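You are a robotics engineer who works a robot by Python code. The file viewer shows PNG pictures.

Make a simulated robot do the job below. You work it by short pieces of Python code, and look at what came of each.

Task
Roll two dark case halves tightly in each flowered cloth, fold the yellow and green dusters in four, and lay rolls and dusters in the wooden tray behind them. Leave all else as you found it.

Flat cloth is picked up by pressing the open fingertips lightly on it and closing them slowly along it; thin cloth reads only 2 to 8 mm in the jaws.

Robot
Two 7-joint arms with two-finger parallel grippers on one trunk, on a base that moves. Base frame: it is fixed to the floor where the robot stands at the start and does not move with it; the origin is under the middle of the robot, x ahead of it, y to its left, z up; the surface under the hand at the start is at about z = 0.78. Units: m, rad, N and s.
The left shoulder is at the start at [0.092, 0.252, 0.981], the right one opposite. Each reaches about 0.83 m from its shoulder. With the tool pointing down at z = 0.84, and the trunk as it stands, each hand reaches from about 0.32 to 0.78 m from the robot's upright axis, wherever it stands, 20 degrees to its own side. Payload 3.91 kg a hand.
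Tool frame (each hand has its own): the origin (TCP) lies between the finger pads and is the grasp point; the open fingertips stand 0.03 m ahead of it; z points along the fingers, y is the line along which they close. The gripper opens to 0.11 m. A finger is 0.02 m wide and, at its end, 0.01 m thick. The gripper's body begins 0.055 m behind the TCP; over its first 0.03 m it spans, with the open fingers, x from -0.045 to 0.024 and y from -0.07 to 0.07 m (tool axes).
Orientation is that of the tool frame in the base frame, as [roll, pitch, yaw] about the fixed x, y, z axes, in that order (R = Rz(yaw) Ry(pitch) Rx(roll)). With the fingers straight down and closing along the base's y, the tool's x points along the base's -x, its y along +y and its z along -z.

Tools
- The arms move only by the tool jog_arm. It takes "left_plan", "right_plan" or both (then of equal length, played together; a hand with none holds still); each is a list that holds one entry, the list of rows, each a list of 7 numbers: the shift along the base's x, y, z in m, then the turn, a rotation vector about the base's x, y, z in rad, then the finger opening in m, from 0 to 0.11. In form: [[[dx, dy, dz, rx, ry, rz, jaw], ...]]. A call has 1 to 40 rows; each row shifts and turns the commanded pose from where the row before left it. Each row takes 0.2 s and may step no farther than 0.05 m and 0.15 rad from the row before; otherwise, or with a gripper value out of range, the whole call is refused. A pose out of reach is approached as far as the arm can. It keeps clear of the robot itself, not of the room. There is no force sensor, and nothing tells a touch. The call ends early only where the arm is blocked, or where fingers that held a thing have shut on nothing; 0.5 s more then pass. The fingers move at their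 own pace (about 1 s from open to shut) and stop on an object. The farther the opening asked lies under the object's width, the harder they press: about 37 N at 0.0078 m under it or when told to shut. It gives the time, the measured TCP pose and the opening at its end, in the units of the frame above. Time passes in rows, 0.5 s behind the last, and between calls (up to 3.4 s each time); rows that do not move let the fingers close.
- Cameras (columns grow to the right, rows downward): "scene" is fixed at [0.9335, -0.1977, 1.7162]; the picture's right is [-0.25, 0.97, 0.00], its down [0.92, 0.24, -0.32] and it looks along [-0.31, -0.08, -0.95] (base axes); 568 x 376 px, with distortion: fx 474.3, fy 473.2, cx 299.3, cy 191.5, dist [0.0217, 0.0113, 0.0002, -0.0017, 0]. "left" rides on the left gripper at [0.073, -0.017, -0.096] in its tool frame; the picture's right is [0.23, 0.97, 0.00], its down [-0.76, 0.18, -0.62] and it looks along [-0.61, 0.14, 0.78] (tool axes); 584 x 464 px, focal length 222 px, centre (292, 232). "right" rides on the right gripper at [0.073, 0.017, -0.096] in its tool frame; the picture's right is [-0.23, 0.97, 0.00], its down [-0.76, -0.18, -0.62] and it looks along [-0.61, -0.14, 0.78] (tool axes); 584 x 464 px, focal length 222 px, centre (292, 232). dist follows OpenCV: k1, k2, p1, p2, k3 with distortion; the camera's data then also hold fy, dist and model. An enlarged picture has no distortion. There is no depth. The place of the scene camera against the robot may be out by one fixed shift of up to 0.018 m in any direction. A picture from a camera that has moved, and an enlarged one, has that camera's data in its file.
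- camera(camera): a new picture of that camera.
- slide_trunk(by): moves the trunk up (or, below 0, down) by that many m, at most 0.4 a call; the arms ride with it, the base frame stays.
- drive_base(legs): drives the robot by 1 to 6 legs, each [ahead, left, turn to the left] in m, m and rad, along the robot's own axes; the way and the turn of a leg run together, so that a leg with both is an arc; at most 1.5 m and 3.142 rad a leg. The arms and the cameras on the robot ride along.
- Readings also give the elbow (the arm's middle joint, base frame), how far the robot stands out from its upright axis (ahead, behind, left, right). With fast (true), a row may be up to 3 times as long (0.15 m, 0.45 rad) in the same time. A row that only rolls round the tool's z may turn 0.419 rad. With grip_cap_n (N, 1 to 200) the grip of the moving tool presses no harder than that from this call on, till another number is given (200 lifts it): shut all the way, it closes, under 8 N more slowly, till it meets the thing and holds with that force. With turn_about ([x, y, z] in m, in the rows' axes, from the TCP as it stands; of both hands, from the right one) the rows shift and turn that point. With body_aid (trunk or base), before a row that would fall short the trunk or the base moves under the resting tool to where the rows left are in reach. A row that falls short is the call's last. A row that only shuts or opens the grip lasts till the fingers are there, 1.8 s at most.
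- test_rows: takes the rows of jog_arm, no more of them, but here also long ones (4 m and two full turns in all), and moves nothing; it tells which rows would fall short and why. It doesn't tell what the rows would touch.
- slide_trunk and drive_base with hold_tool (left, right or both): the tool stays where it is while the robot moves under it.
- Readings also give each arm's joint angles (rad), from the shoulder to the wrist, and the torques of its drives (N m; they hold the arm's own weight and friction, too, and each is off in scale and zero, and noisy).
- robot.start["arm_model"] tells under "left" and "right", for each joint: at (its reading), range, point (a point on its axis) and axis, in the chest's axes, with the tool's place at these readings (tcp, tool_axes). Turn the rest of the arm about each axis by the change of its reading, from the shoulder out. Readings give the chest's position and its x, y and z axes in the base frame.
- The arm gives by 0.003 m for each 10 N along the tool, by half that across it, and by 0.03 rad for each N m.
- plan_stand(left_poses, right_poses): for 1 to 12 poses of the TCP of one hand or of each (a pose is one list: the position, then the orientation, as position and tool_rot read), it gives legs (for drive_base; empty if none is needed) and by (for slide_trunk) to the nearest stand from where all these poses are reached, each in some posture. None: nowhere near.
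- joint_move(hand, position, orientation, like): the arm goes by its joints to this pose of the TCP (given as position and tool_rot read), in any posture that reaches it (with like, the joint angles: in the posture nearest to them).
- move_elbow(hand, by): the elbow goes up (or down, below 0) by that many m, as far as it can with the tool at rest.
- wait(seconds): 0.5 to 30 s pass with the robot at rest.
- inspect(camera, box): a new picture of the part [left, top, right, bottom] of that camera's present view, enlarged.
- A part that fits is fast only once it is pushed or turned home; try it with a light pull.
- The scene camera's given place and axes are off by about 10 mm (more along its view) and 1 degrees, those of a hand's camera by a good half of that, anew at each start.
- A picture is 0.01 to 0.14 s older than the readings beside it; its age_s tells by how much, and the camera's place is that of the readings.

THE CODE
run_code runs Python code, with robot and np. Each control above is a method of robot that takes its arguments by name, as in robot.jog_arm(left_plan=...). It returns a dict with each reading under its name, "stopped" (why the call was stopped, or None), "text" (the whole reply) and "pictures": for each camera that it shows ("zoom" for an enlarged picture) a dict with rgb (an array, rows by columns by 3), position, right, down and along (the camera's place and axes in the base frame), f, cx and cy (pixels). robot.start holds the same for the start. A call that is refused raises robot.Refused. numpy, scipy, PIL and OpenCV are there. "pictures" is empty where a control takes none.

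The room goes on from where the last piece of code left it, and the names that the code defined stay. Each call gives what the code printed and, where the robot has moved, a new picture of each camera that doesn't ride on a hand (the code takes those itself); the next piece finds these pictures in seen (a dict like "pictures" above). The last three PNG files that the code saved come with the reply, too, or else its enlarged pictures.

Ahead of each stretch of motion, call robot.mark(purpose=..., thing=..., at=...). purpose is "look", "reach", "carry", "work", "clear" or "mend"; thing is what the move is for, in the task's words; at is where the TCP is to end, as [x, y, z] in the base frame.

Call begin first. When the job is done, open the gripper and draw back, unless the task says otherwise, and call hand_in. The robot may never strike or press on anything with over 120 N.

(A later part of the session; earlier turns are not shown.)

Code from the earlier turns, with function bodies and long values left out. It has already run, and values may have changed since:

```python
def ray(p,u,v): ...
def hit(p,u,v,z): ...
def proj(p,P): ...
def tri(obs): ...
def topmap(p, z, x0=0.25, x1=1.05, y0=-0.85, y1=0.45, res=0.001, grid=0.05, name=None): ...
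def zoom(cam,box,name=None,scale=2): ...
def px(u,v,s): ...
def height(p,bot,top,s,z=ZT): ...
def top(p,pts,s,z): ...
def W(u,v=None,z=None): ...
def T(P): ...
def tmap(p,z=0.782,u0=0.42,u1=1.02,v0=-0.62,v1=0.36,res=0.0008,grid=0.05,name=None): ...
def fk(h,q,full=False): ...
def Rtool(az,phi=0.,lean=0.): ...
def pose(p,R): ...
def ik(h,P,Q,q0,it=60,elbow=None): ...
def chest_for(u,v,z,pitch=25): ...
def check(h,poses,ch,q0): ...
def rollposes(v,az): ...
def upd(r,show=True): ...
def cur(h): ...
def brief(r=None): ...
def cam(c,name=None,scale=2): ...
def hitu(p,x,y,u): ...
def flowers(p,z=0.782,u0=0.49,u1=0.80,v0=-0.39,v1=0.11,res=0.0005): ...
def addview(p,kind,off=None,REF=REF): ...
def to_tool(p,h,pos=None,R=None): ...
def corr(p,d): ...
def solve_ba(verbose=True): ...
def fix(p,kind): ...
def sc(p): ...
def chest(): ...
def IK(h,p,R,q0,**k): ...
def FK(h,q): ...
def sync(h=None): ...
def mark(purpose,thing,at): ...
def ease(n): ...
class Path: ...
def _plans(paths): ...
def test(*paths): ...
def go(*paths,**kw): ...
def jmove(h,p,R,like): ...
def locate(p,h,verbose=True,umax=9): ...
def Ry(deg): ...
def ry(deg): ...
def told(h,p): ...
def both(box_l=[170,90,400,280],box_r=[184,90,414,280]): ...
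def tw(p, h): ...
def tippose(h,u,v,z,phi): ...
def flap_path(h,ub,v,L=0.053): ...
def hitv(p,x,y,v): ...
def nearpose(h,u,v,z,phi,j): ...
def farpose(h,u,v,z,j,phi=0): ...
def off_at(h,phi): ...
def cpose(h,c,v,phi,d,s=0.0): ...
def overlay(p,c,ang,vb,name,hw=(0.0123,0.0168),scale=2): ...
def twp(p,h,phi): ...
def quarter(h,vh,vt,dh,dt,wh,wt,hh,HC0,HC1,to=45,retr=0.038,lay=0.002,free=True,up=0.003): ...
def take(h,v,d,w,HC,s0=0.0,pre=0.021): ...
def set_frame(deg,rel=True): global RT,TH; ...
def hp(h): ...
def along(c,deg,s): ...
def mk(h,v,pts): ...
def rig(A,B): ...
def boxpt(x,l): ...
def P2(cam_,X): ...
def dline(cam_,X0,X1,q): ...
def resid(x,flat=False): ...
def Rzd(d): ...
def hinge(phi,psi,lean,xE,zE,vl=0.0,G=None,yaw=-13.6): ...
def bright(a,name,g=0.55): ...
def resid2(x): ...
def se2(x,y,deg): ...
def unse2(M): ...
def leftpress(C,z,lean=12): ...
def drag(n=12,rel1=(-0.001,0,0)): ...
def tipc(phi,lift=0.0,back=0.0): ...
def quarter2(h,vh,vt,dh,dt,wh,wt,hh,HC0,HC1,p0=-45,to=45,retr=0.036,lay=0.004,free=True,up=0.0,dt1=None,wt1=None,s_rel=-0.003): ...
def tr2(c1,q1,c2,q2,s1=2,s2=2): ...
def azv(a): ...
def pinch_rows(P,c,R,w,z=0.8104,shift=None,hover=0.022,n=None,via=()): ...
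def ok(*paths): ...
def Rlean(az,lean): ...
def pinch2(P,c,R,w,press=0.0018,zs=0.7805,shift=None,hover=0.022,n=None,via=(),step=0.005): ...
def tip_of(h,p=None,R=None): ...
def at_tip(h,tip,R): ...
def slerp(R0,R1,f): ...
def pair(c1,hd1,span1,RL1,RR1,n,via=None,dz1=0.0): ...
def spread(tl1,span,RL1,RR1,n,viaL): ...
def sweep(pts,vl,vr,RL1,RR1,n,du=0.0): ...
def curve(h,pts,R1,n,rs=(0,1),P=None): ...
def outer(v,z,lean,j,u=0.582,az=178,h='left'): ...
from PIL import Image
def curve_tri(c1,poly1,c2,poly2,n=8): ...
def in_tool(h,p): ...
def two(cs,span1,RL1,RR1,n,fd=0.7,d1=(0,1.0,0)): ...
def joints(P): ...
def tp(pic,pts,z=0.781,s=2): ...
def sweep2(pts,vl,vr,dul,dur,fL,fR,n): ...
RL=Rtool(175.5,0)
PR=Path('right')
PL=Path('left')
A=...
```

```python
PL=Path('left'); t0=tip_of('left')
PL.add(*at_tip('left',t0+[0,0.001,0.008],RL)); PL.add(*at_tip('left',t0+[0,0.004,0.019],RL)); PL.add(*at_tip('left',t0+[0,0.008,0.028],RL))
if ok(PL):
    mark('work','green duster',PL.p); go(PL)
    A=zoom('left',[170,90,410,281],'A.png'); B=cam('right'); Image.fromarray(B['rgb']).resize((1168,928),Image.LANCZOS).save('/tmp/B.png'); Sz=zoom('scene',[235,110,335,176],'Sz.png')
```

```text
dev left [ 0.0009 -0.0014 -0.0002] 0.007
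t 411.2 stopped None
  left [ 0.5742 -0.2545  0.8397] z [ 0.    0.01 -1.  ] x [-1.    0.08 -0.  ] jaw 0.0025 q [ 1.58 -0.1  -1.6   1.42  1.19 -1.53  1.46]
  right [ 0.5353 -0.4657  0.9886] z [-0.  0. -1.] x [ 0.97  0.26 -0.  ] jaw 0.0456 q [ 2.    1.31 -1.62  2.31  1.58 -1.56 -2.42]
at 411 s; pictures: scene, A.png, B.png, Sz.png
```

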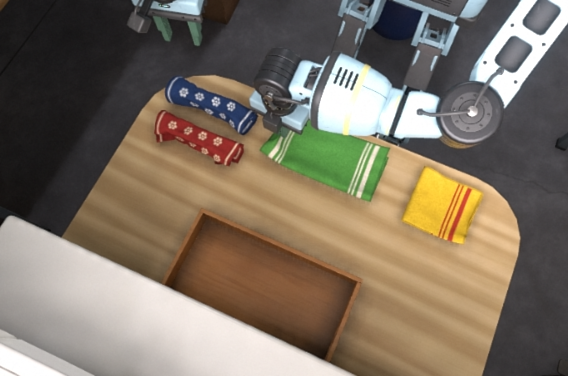

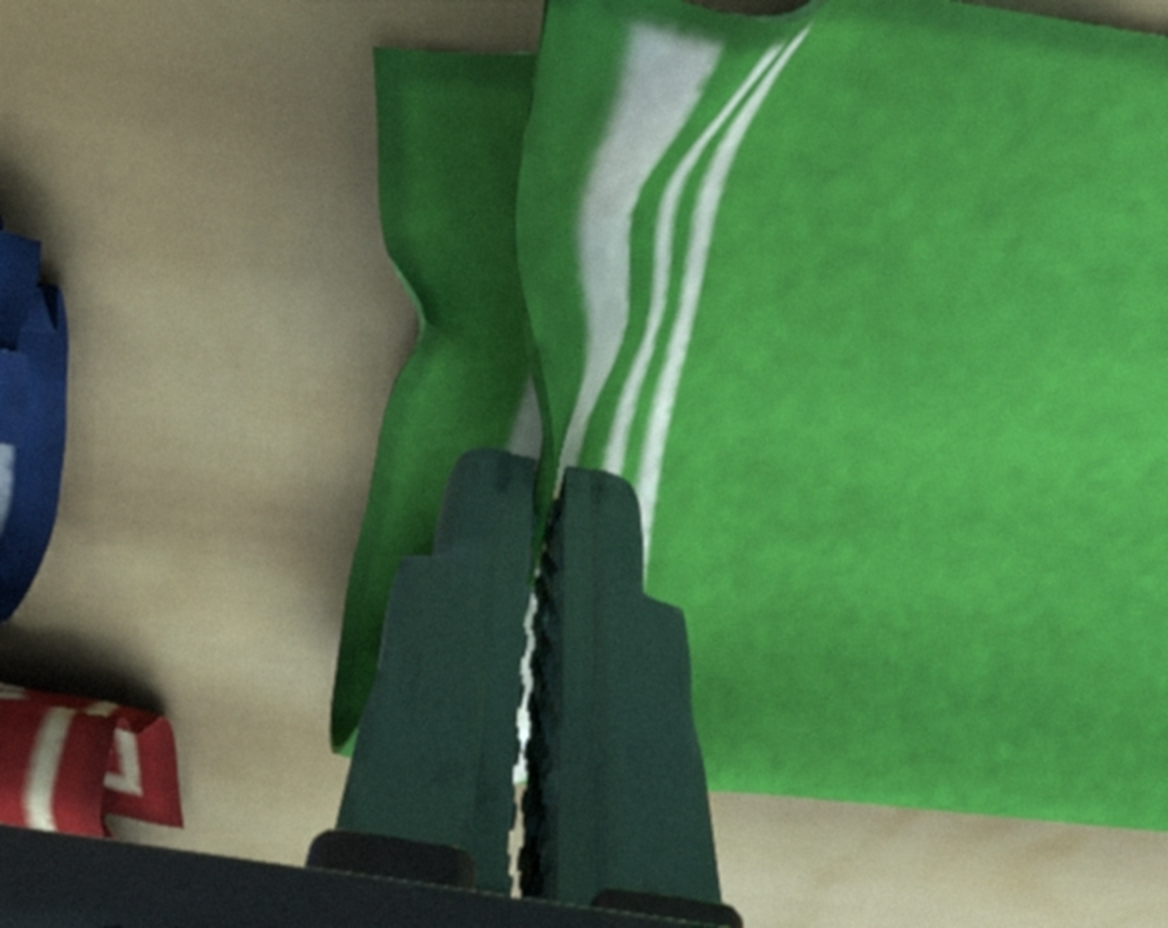

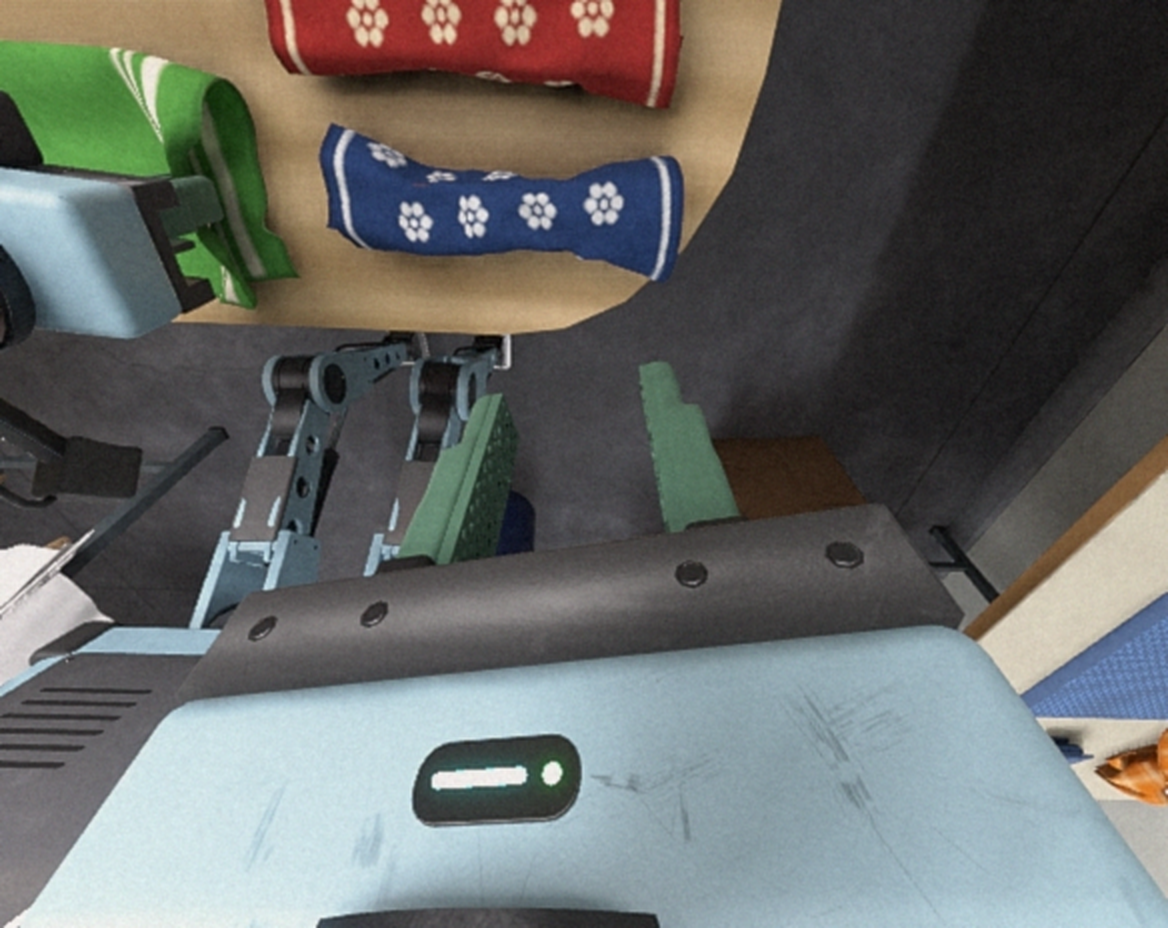

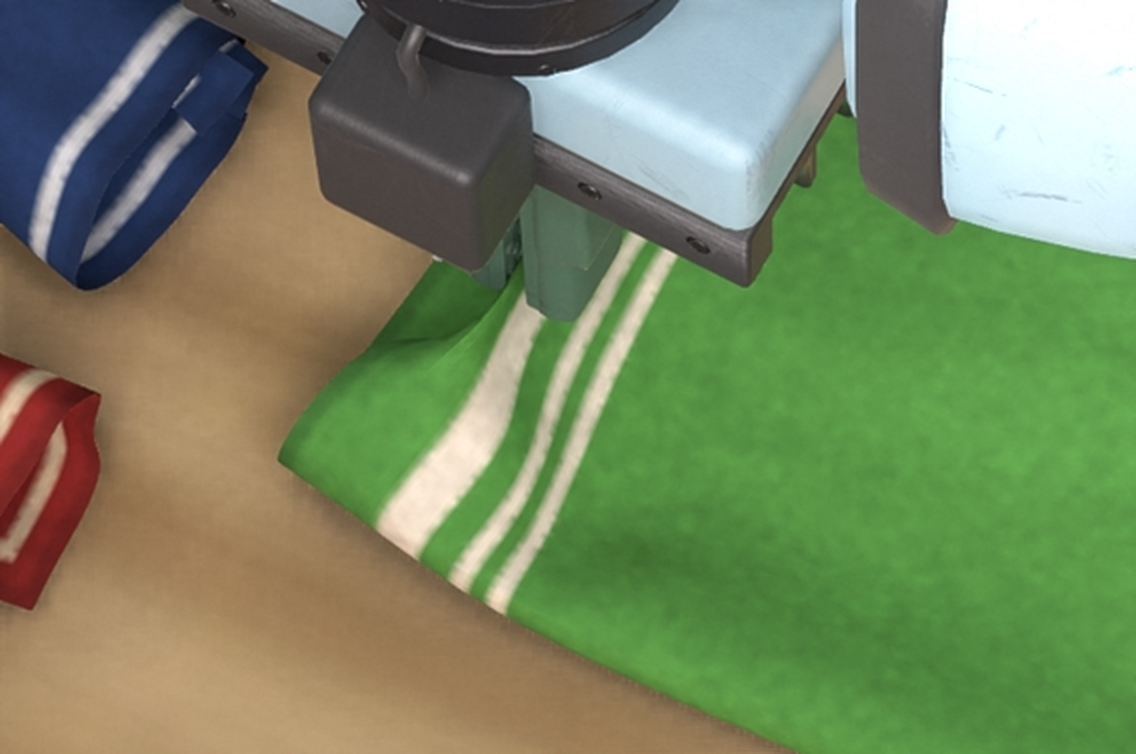

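```python
print(tp(A,[(374,46),(385,255),(424,320),(395,380),(360,540),(332,745)],0.782), tp(A,[(538,457),(566,467)],0.8095))
PL=Path('left')
for v,z,j in ((-0.255,0.801,0),(-0.259,0.791,0),(-0.261,0.7855,0),(-0.262,0.7855,0.014),(-0.263,0.7855,0.022),(-0.264,0.786,0.030),(-0.263,0.792,0.034),(-0.260,0.801,0.036)):
    PL.add(*at_tip('left',(0.572,v,z),RL),j=j)
if ok(PL):
    mark('mend','green duster',PL.p); go(PL)
    A=zoom('left',[170,90,410,281],'A.png'); B=zoom('right',[40,0,220,143],'B.png'); Sz=zoom('scene',[240,100,410,212],'Sz.png')
```

```text
[[ 0.5252 -0.2882  0.782 ]
 [ 0.5501 -0.2861  0.782 ]
 [ 0.5584 -0.2804  0.782 ]
 [ 0.568  -0.2841  0.782 ]
 [ 0.5963 -0.2888  0.782 ]
 [ 0.6425 -0.2934  0.782 ]] [[ 0.5635 -0.2624  0.8095]
 [ 0.5644 -0.2586  0.8095]]
t 413.3 stopped None
  left [ 0.5748 -0.2619  0.8317] z [-0.  0. -1.] x [-1.    0.08  0.  ] jaw 0.0368 q [ 1.56 -0.12 -1.6   1.38  1.18 -1.52  1.44]
  right [ 0.5353 -0.4657  0.9885] z [-0.  0. -1.] x [ 0.97  0.26 -0.  ] jaw 0.0456 q [ 2.    1.31 -1.62  2.31  1.58 -1.56 -2.42]
at 413 s; pictures: scene, A.png, B.png, Sz.png
```

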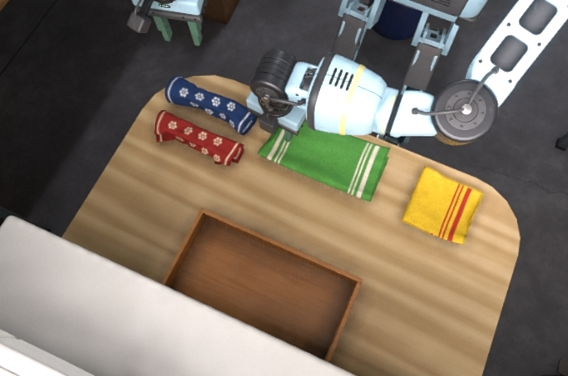

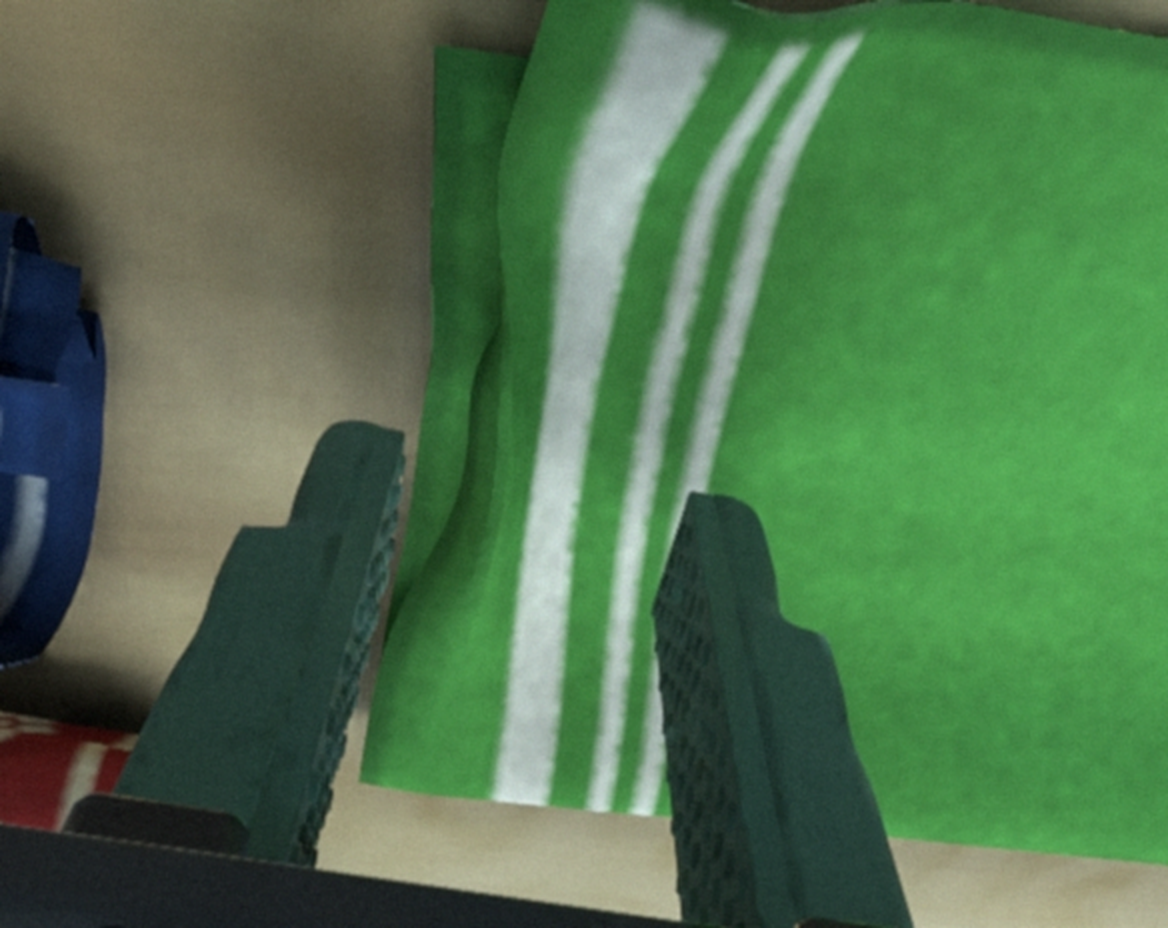

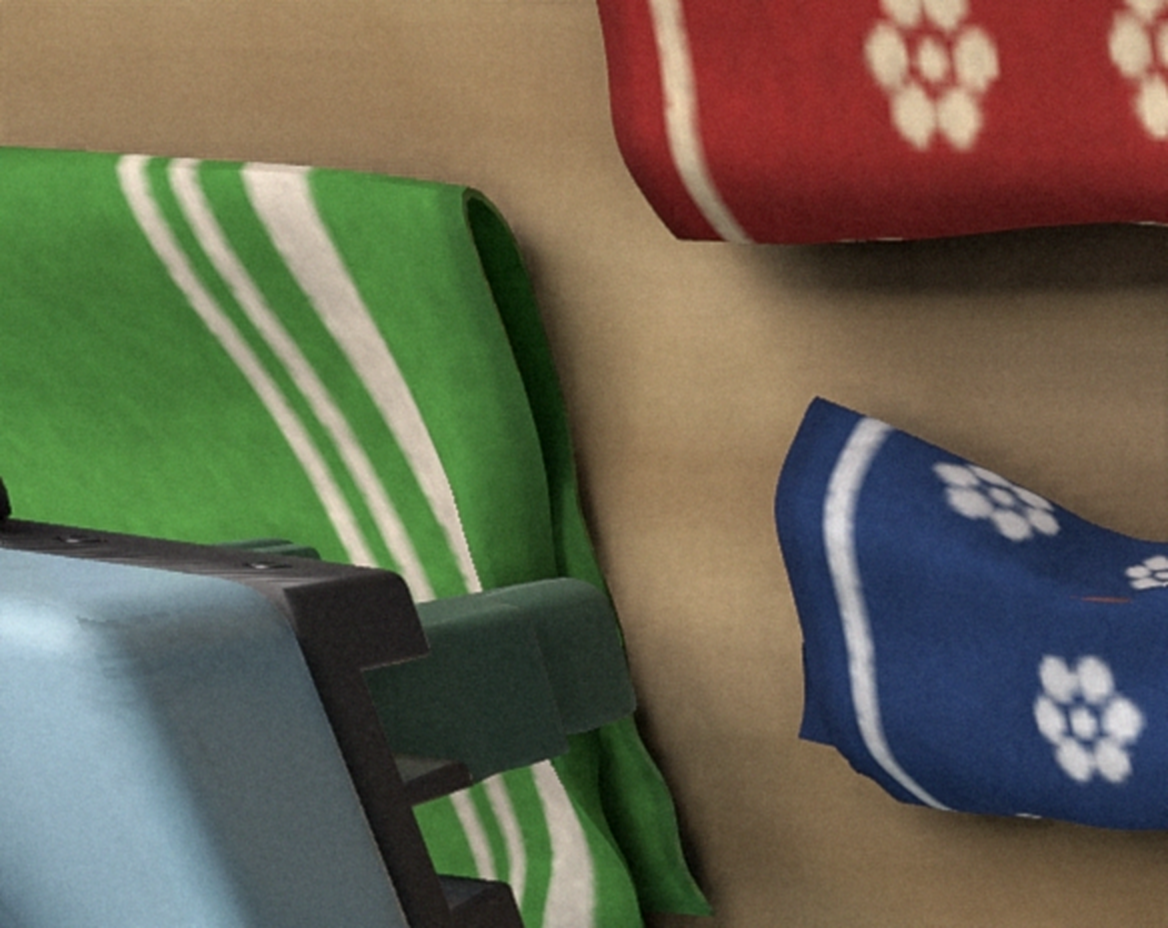

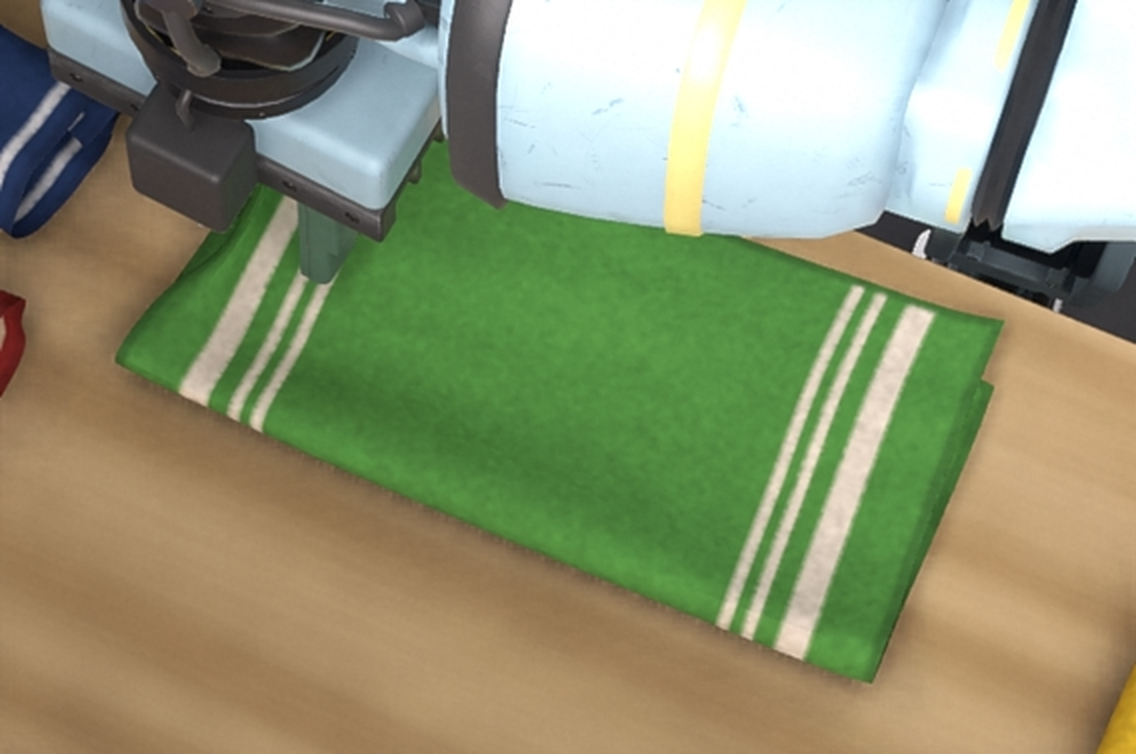

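```python
print('bottom',tp(A,[(436,46),(428,380),(420,450),(410,520),(398,580)],0.7815))
print('top',tp(A,[(472,390),(466,450),(455,510),(430,560),(361,783)],0.784))
print('fingers',tp(A,[(404,432),(690,492)],0.801))
print('scene left end: topL,botL,farL,farR',tp(Sz,[(1003,321),(993,385),(873,683),(116,360)],0.784))
```

```text
bottom [[ 0.5233 -0.2879  0.7815]
 [ 0.5643 -0.2866  0.7815]
 [ 0.5752 -0.2872  0.7815]
 [ 0.5871 -0.2882  0.7815]
 [ 0.5984 -0.2896  0.7815]]
top [[ 0.5637 -0.2802  0.784 ]
 [ 0.5729 -0.2804  0.784 ]
 [ 0.583  -0.2813  0.784 ]
 [ 0.5923 -0.2845  0.784 ]
 [ 0.6418 -0.2944  0.784 ]]
fingers [[ 0.5631 -0.2874  0.801 ]
 [ 0.5661 -0.25    0.801 ]]
scene left end: topL,botL,farL,farR [[ 0.4959 -0.0305  0.784 ]
 [ 0.518  -0.0255  0.784 ]
 [ 0.6262 -0.0239  0.784 ]
 [ 0.6247 -0.2837  0.784 ]]
at 413 s; pictures: none, as the robot has not moved
```

```python
RL=Rtool(175.5,0,-2.3)
PL=Path('left'); pinch2(PL,(0.572,-0.2552),RL,0.034,0.0022,0.7812,np.array((0,0.005,0)),0.016,1)
PL.hold(1)
print([ (np.round(tip_of('left',p[0],p[1]),4),p[2]) for p in PL.pts])
if ok(PL):
    mark('mend','green duster',PL.p); go(PL,grip_cap_n=14)
    A=zoom('left',[170,90,410,281],'A.png'); B=zoom('right',[40,0,220,143],'B.png')
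```

```text
[(array([ 0.572 , -0.2553,  0.7979]), np.float64(0.034)), (array([ 0.572 , -0.2553,  0.7932]), np.float64(0.034)), (array([ 0.572 , -0.2553,  0.7866]), np.float64(0.034)), (array([ 0.572 , -0.2553,  0.7819]), np.float64(0.034)), (array([ 0.572 , -0.2553,  0.7819]), np.float64(0.034)), (array([ 0.572 , -0.254 ,  0.7819]), 0.029), (array([ 0.572 , -0.2528,  0.7819]), 0.024), (array([ 0.572 , -0.2515,  0.7819]), 0.019), (array([ 0.572 , -0.2503,  0.7819]), 0.013999999999999999), (array([ 0.572 , -0.2503,  0.7819]), 0.0), (array([ 0.572 , -0.2503,  0.7819]), 0.0), (array([ 0.572 , -0.2503,  0.7819]), 0.0)]
  dev left [ 0.0007 -0.0019  0.0024] 0.006
t 417.1 stopped None
  left [ 0.575  -0.2546  0.8149] z [ 0.    0.04 -1.  ] x [-1.    0.08  0.  ] jaw 0.0027 q [ 1.54 -0.12 -1.64  1.35  1.17 -1.51  1.43]
  right [ 0.5351 -0.4657  0.9885] z [-0.  0. -1.] x [ 0.97  0.26 -0.  ] jaw 0.0456 q [ 2.    1.31 -1.62  2.3   1.57 -1.56 -2.42]
at 417 s; pictures: scene, A.png, B.png
```

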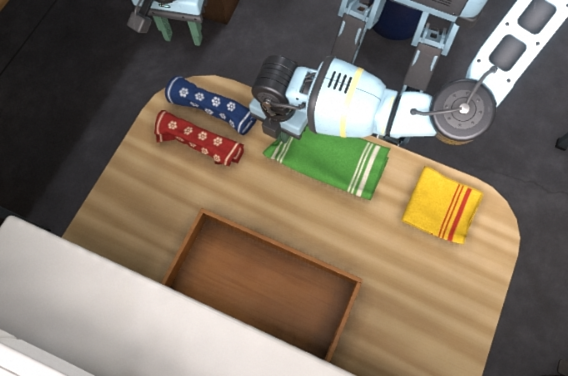

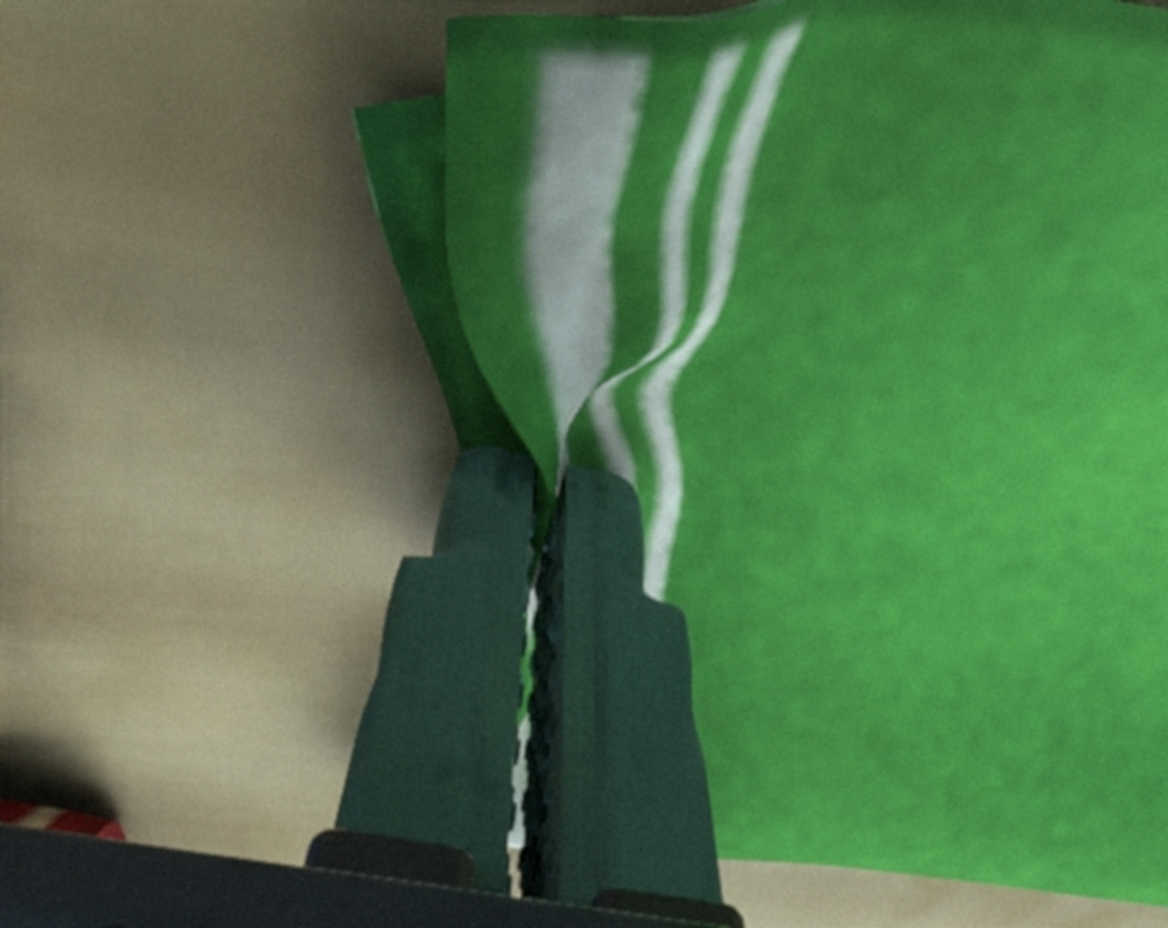

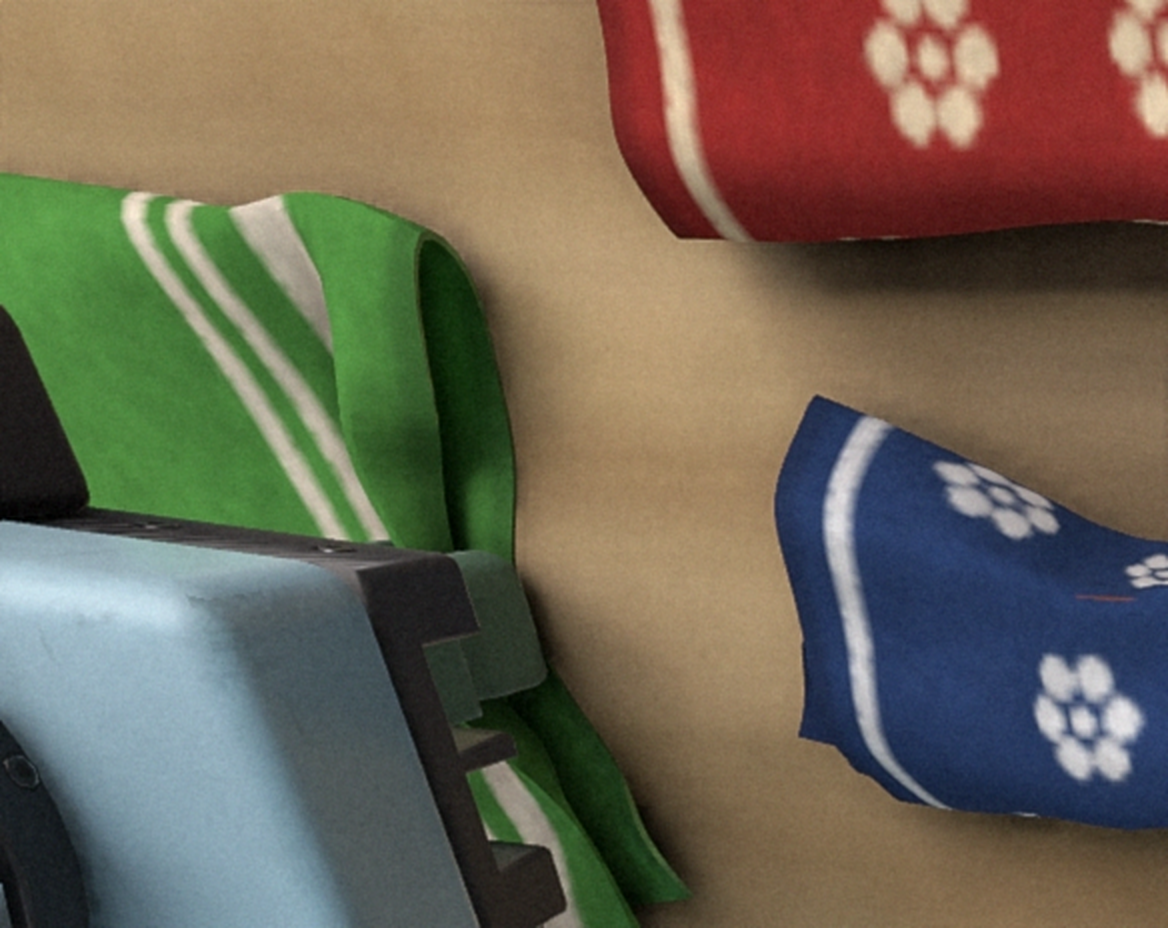

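```python
PL=Path('left'); t0=tip_of('left')
PL.add(*at_tip('left',t0+[0,0.000,0.008],RL)); PL.add(*at_tip('left',t0+[0,0.001,0.016],RL)); PL.add(*at_tip('left',t0+[0,0.002,0.021],RL))
if ok(PL):
    mark('work','green duster',PL.p); go(PL)
    A=zoom('left',[170,90,410,281],'A.png'); B=zoom('right',[40,0,220,163],'B.png'); Sz=zoom('scene',[240,100,410,212],'Sz.png')
```

```text
t 418.3 stopped None
  left [ 0.5752 -0.2512  0.8333] z [-0.    0.04 -1.  ] x [-1.    0.08  0.  ] jaw 0.0025 q [ 1.57 -0.11 -1.61  1.38  1.19 -1.55  1.44]
  right [ 0.5353 -0.4657  0.9887] z [-0.  0. -1.] x [ 0.97  0.26 -0.  ] jaw 0.0456 q [ 2.    1.31 -1.62  2.3   1.57 -1.56 -2.42]
at 418 s; pictures: scene, A.png, B.png, Sz.png
```

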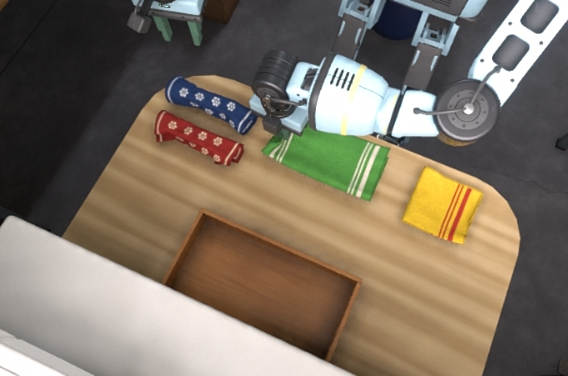

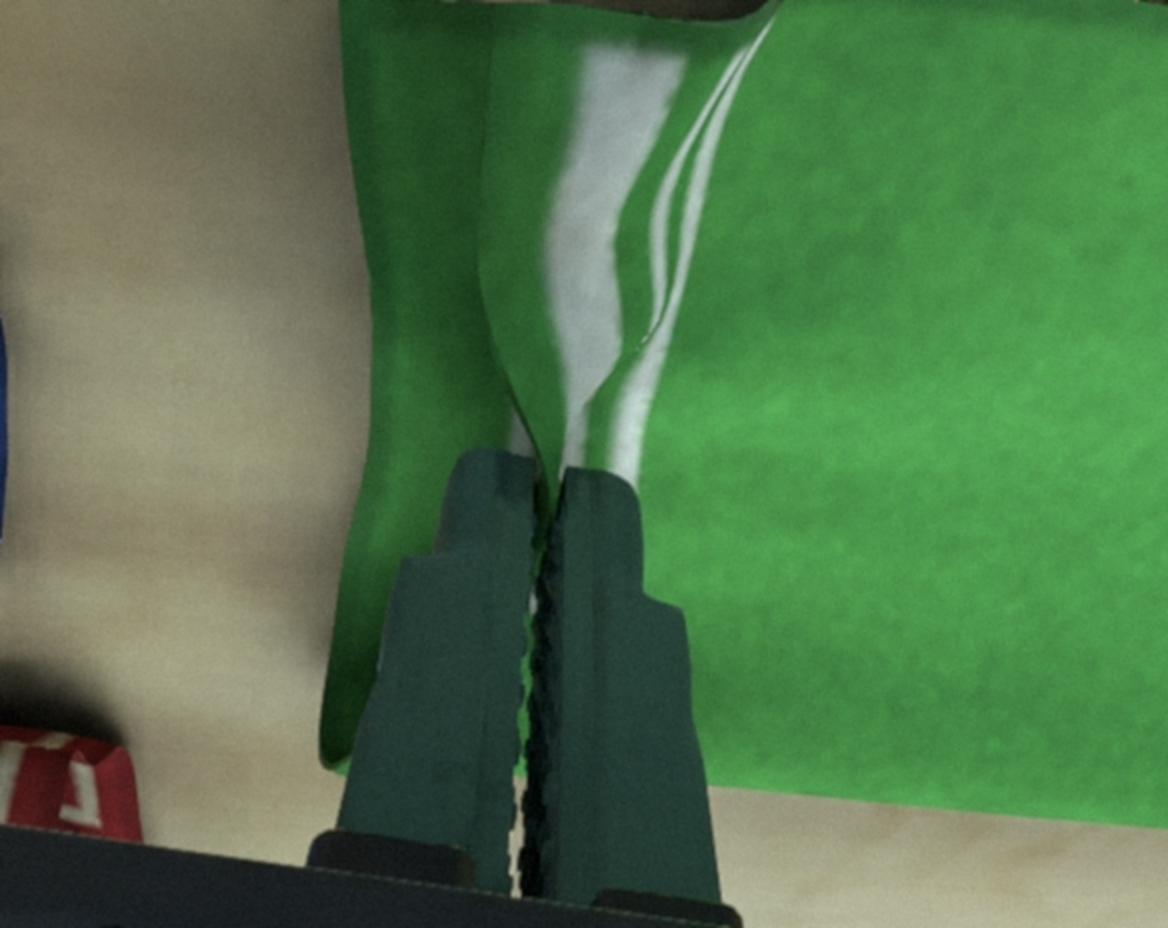

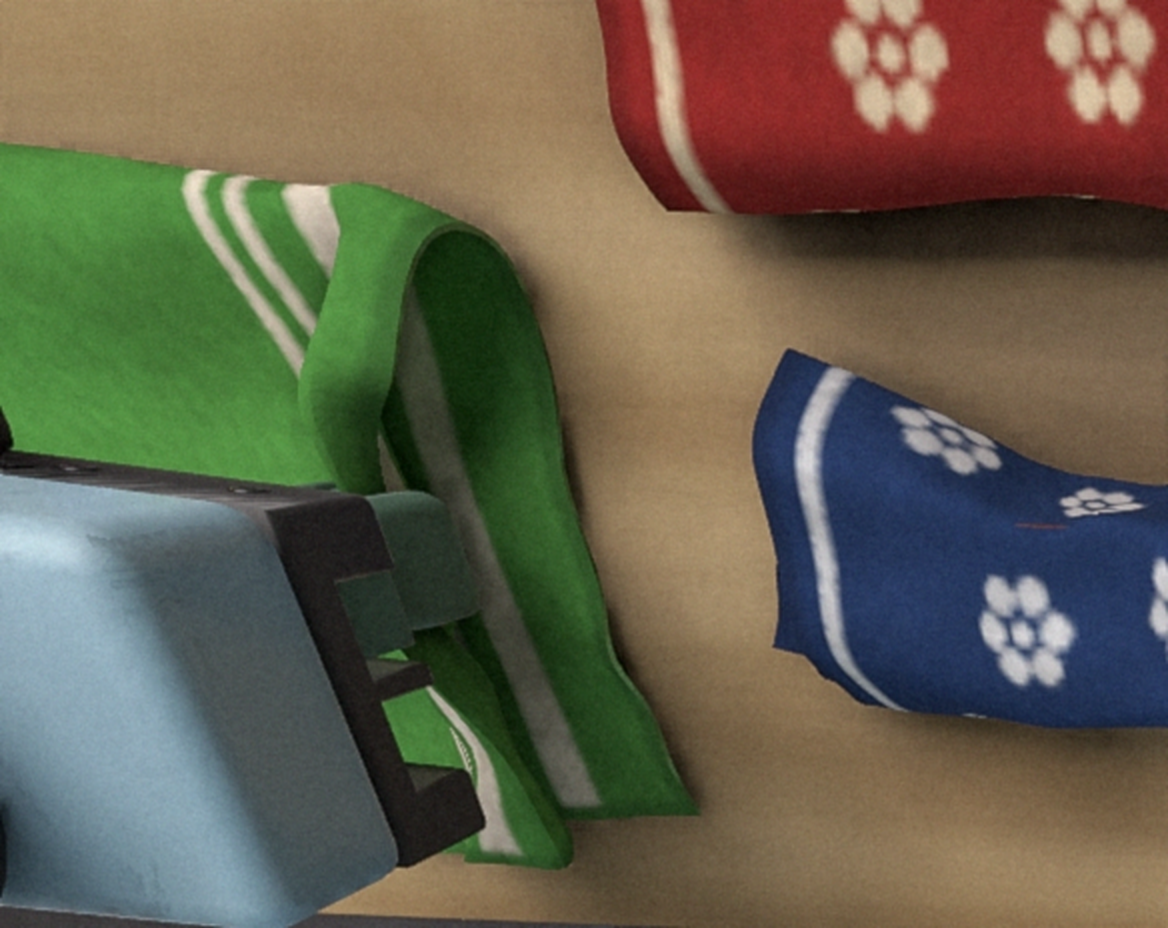

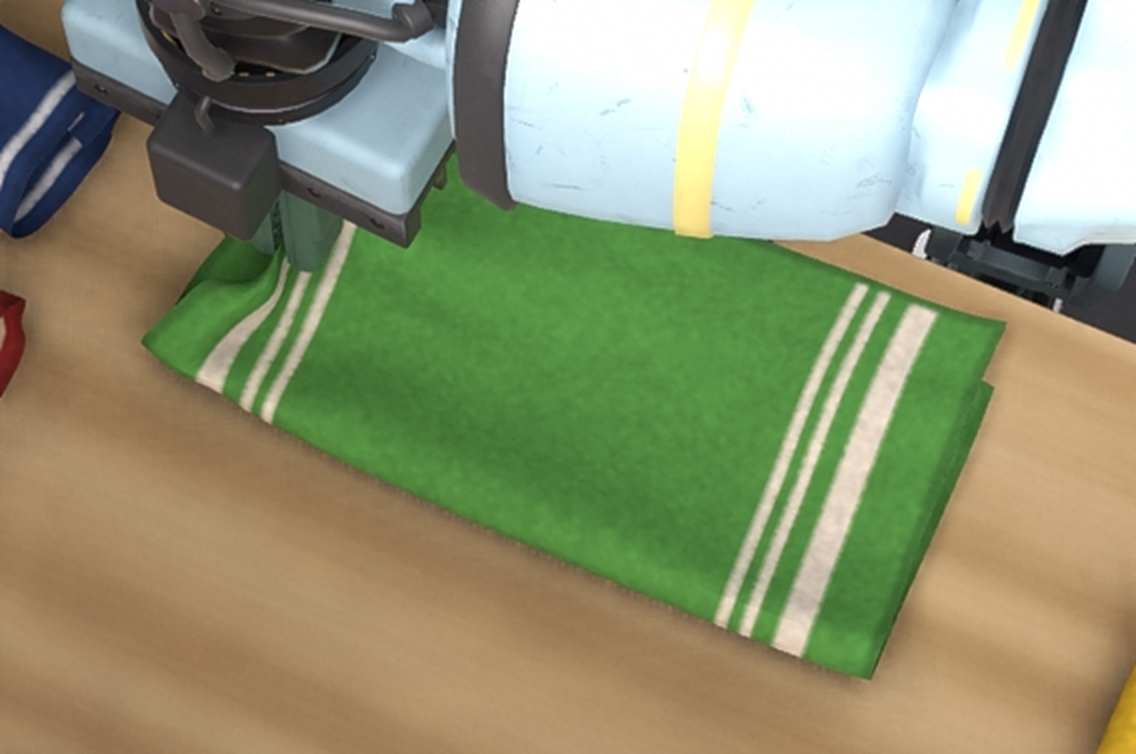

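```python
e=tp(A,[(371,400),(368,450),(360,500),(348,560)],0.7815); f=tp(A,[(538,457),(566,467)],0.8029); print(e,f,tip_of('left'))
ve=e[1:3,1].mean()-f[:,1].mean()+tip_of('left')[1]; print('bottom edge (kinematic)',ve)
vo=ve+0.0065; w0=0.050; vi=vo+w0
def span_row(P,vo,vi,zo,zi,u=0.572,az=175.5,h='left'):
    w=vi-vo; lean=-np.degrees(np.arctan2(zi-zo,w+0.005)); P.add(*at_tip(h,(u,(vo+vi)/2,(zo+zi)/2),Rtool(az,0,lean)),j=w)
PL=Path('left')
PL.add(*at_tip('left',(0.572,-0.251,0.796),RL),j=0.0); PL.add(*at_tip('left',(0.572,-0.253,0.7905),RL),j=0.012)
span_row(PL,-0.266,-0.238,0.7895,0.7915); span_row(PL,vo,vi-0.008,0.7895,0.7915); span_row(PL,vo,vi,0.7885,0.7905); span_row(PL,vo,vi,0.785,0.787); span_row(PL,vo,vi,0.780,0.782); PL.hold(1)
print([ (np.round(tip_of('left',p[0],p[1]),4),round(p[2],4)) for p in PL.pts])
if ok(PL):
    mark('mend','green duster',PL.p); go(PL,grip_cap_n=14)
    A=zoom('left',[170,90,410,281],'A.png'); B=zoom('right',[40,0,220,163],'B.png')
```

```text
[[ 0.5689 -0.2816  0.7815]
 [ 0.5768 -0.2819  0.7815]
 [ 0.5853 -0.283   0.7815]
 [ 0.5963 -0.2847  0.7815]] [[ 0.5641 -0.2583  0.8029]
 [ 0.5651 -0.2545  0.8029]] [ 0.572  -0.2483  0.8029]
bottom edge (kinematic) -0.27433026358506507
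[(array([ 0.572, -0.251,  0.796]), 0.0), (array([ 0.572 , -0.253 ,  0.7905]), 0.012), (array([ 0.572 , -0.252 ,  0.7905]), 0.028), (array([ 0.572 , -0.2468,  0.7905]), np.float64(0.042)), (array([ 0.572 , -0.2428,  0.7895]), np.float64(0.05)), (array([ 0.572 , -0.2428,  0.786 ]), np.float64(0.05)), (array([ 0.572 , -0.2428,  0.781 ]), np.float64(0.05)), (array([ 0.572 , -0.2428,  0.781 ]), np.float64(0.05))]
  dev left [ 0.0005 -0.001   0.0033] 0.006
t 420.0 stopped None
  left [ 0.5748 -0.2461  0.8149] z [-0.    0.03 -1.  ] x [-1.    0.08  0.  ] jaw 0.0503 q [ 1.53 -0.1  -1.62  1.38  1.16 -1.52  1.42]
  right [ 0.5347 -0.4651  0.989 ] z [-0.  0. -1.] x [ 0.97  0.26 -0.  ] jaw 0.0456 q [ 2.    1.31 -1.62  2.3   1.57 -1.56 -2.42]
at 420 s; pictures: scene, A.png, B.png
```

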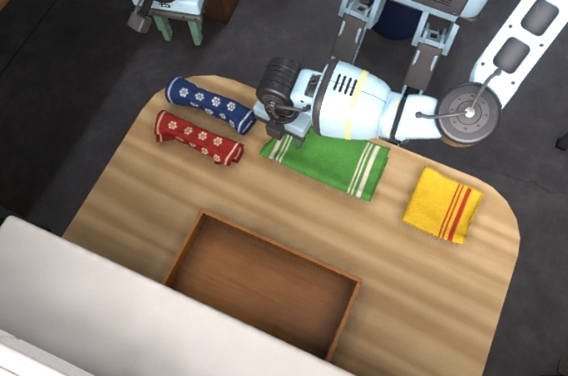

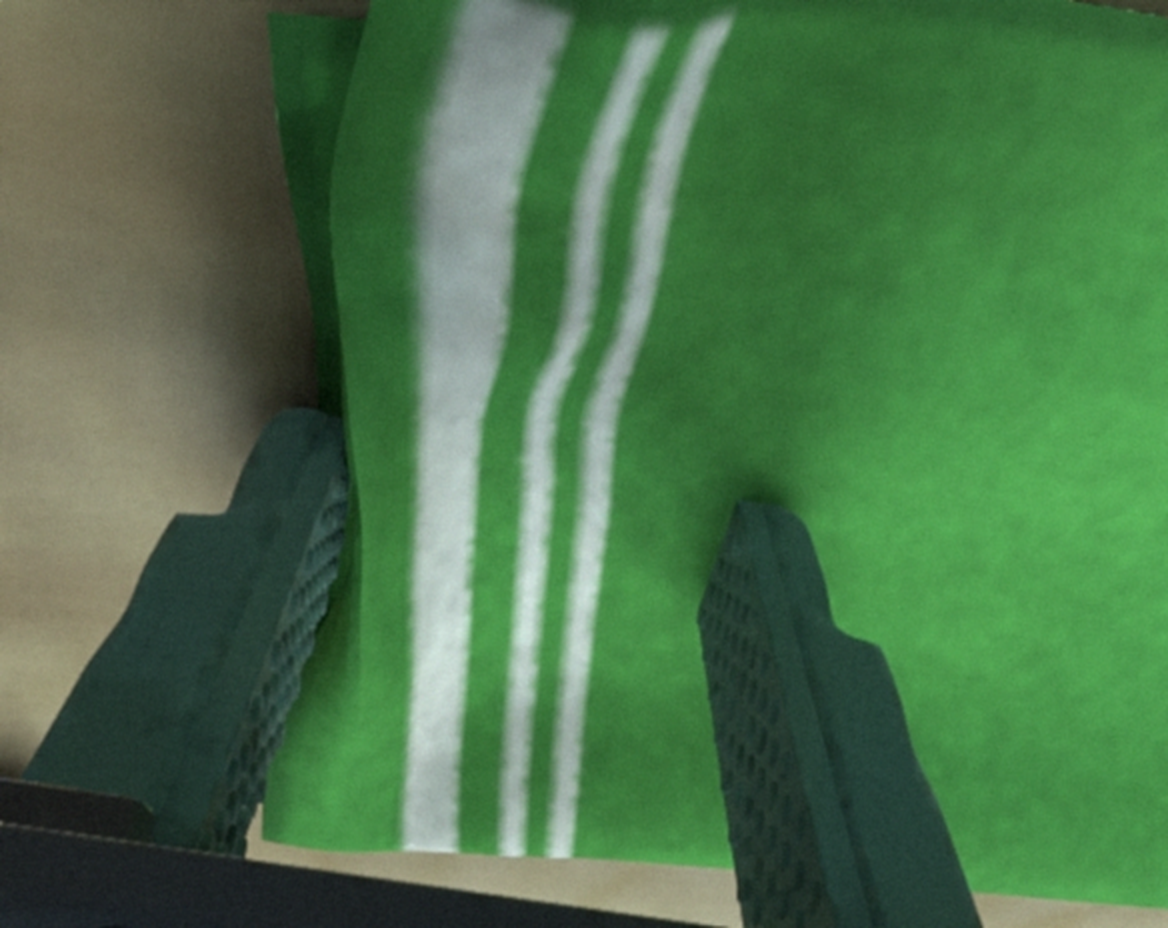

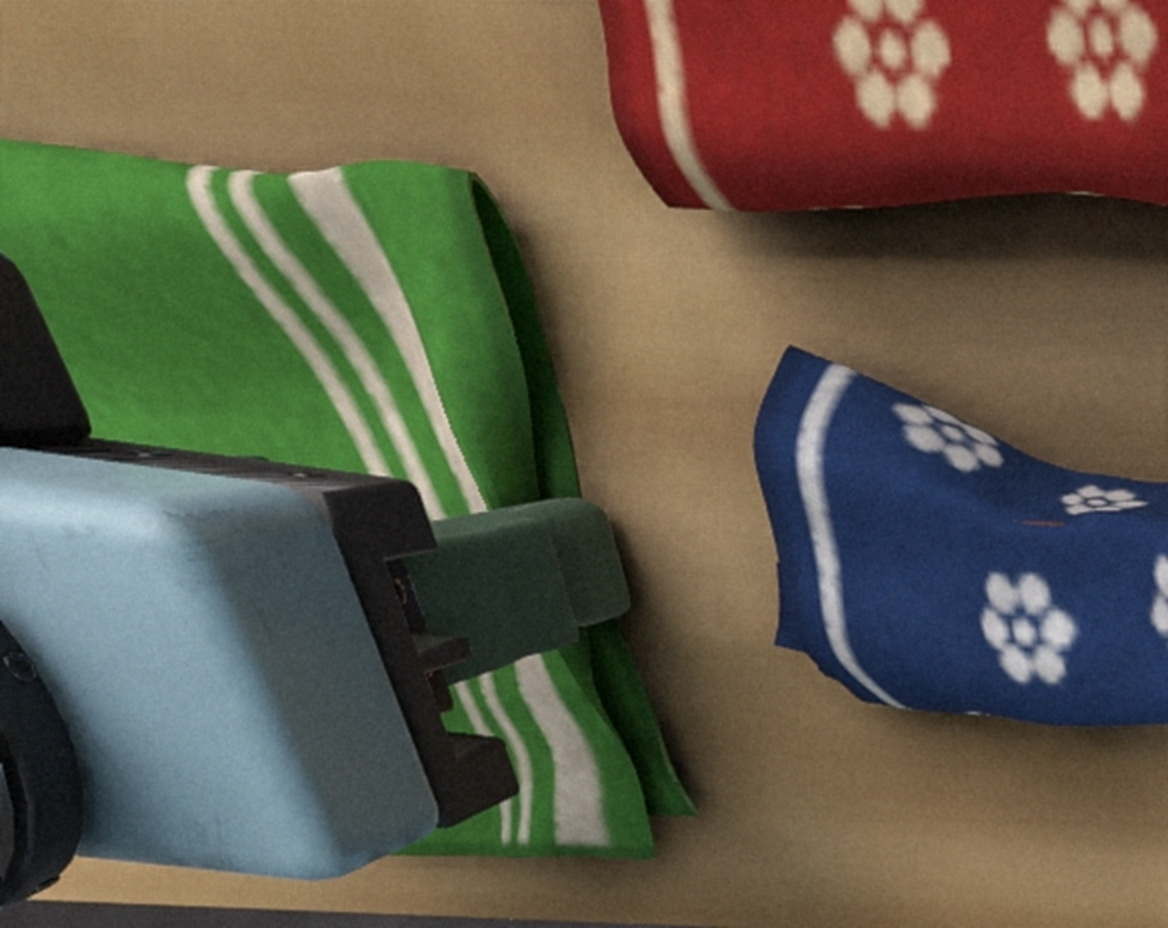

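```python
PL=Path('left')
for w in (0.044,0.038,0.032,0.026,0.020):
    k=(0.05-w)/0.05; span_row(PL,vi-0.003*k-w,vi-0.003*k,0.7805,0.7823)
if ok(PL):
    mark('mend','green duster',PL.p); go(PL,grip_cap_n=14)
    A=zoom('left',[170,90,410,281],'A.png'); B=zoom('right',[40,0,220,163],'B.png'); Sz=zoom('scene',[245,115,325,168],'Sz.png')
```

```text
dev left [ 0.0001 -0.0038  0.0035] 0.013
t 421.5 stopped None
  left [ 0.5744 -0.2367  0.8154] z [ 0.    0.06 -1.  ] x [-1.    0.08  0.  ] jaw 0.0316 q [ 1.54 -0.08 -1.63  1.4   1.16 -1.54  1.43]
  right [ 0.5349 -0.4655  0.9887] z [-0.  0. -1.] x [ 0.97  0.26 -0.  ] jaw 0.0456 q [ 2.    1.31 -1.62  2.3   1.57 -1.56 -2.42]
at 422 s; pictures: scene, A.png, B.png, Sz.png
```

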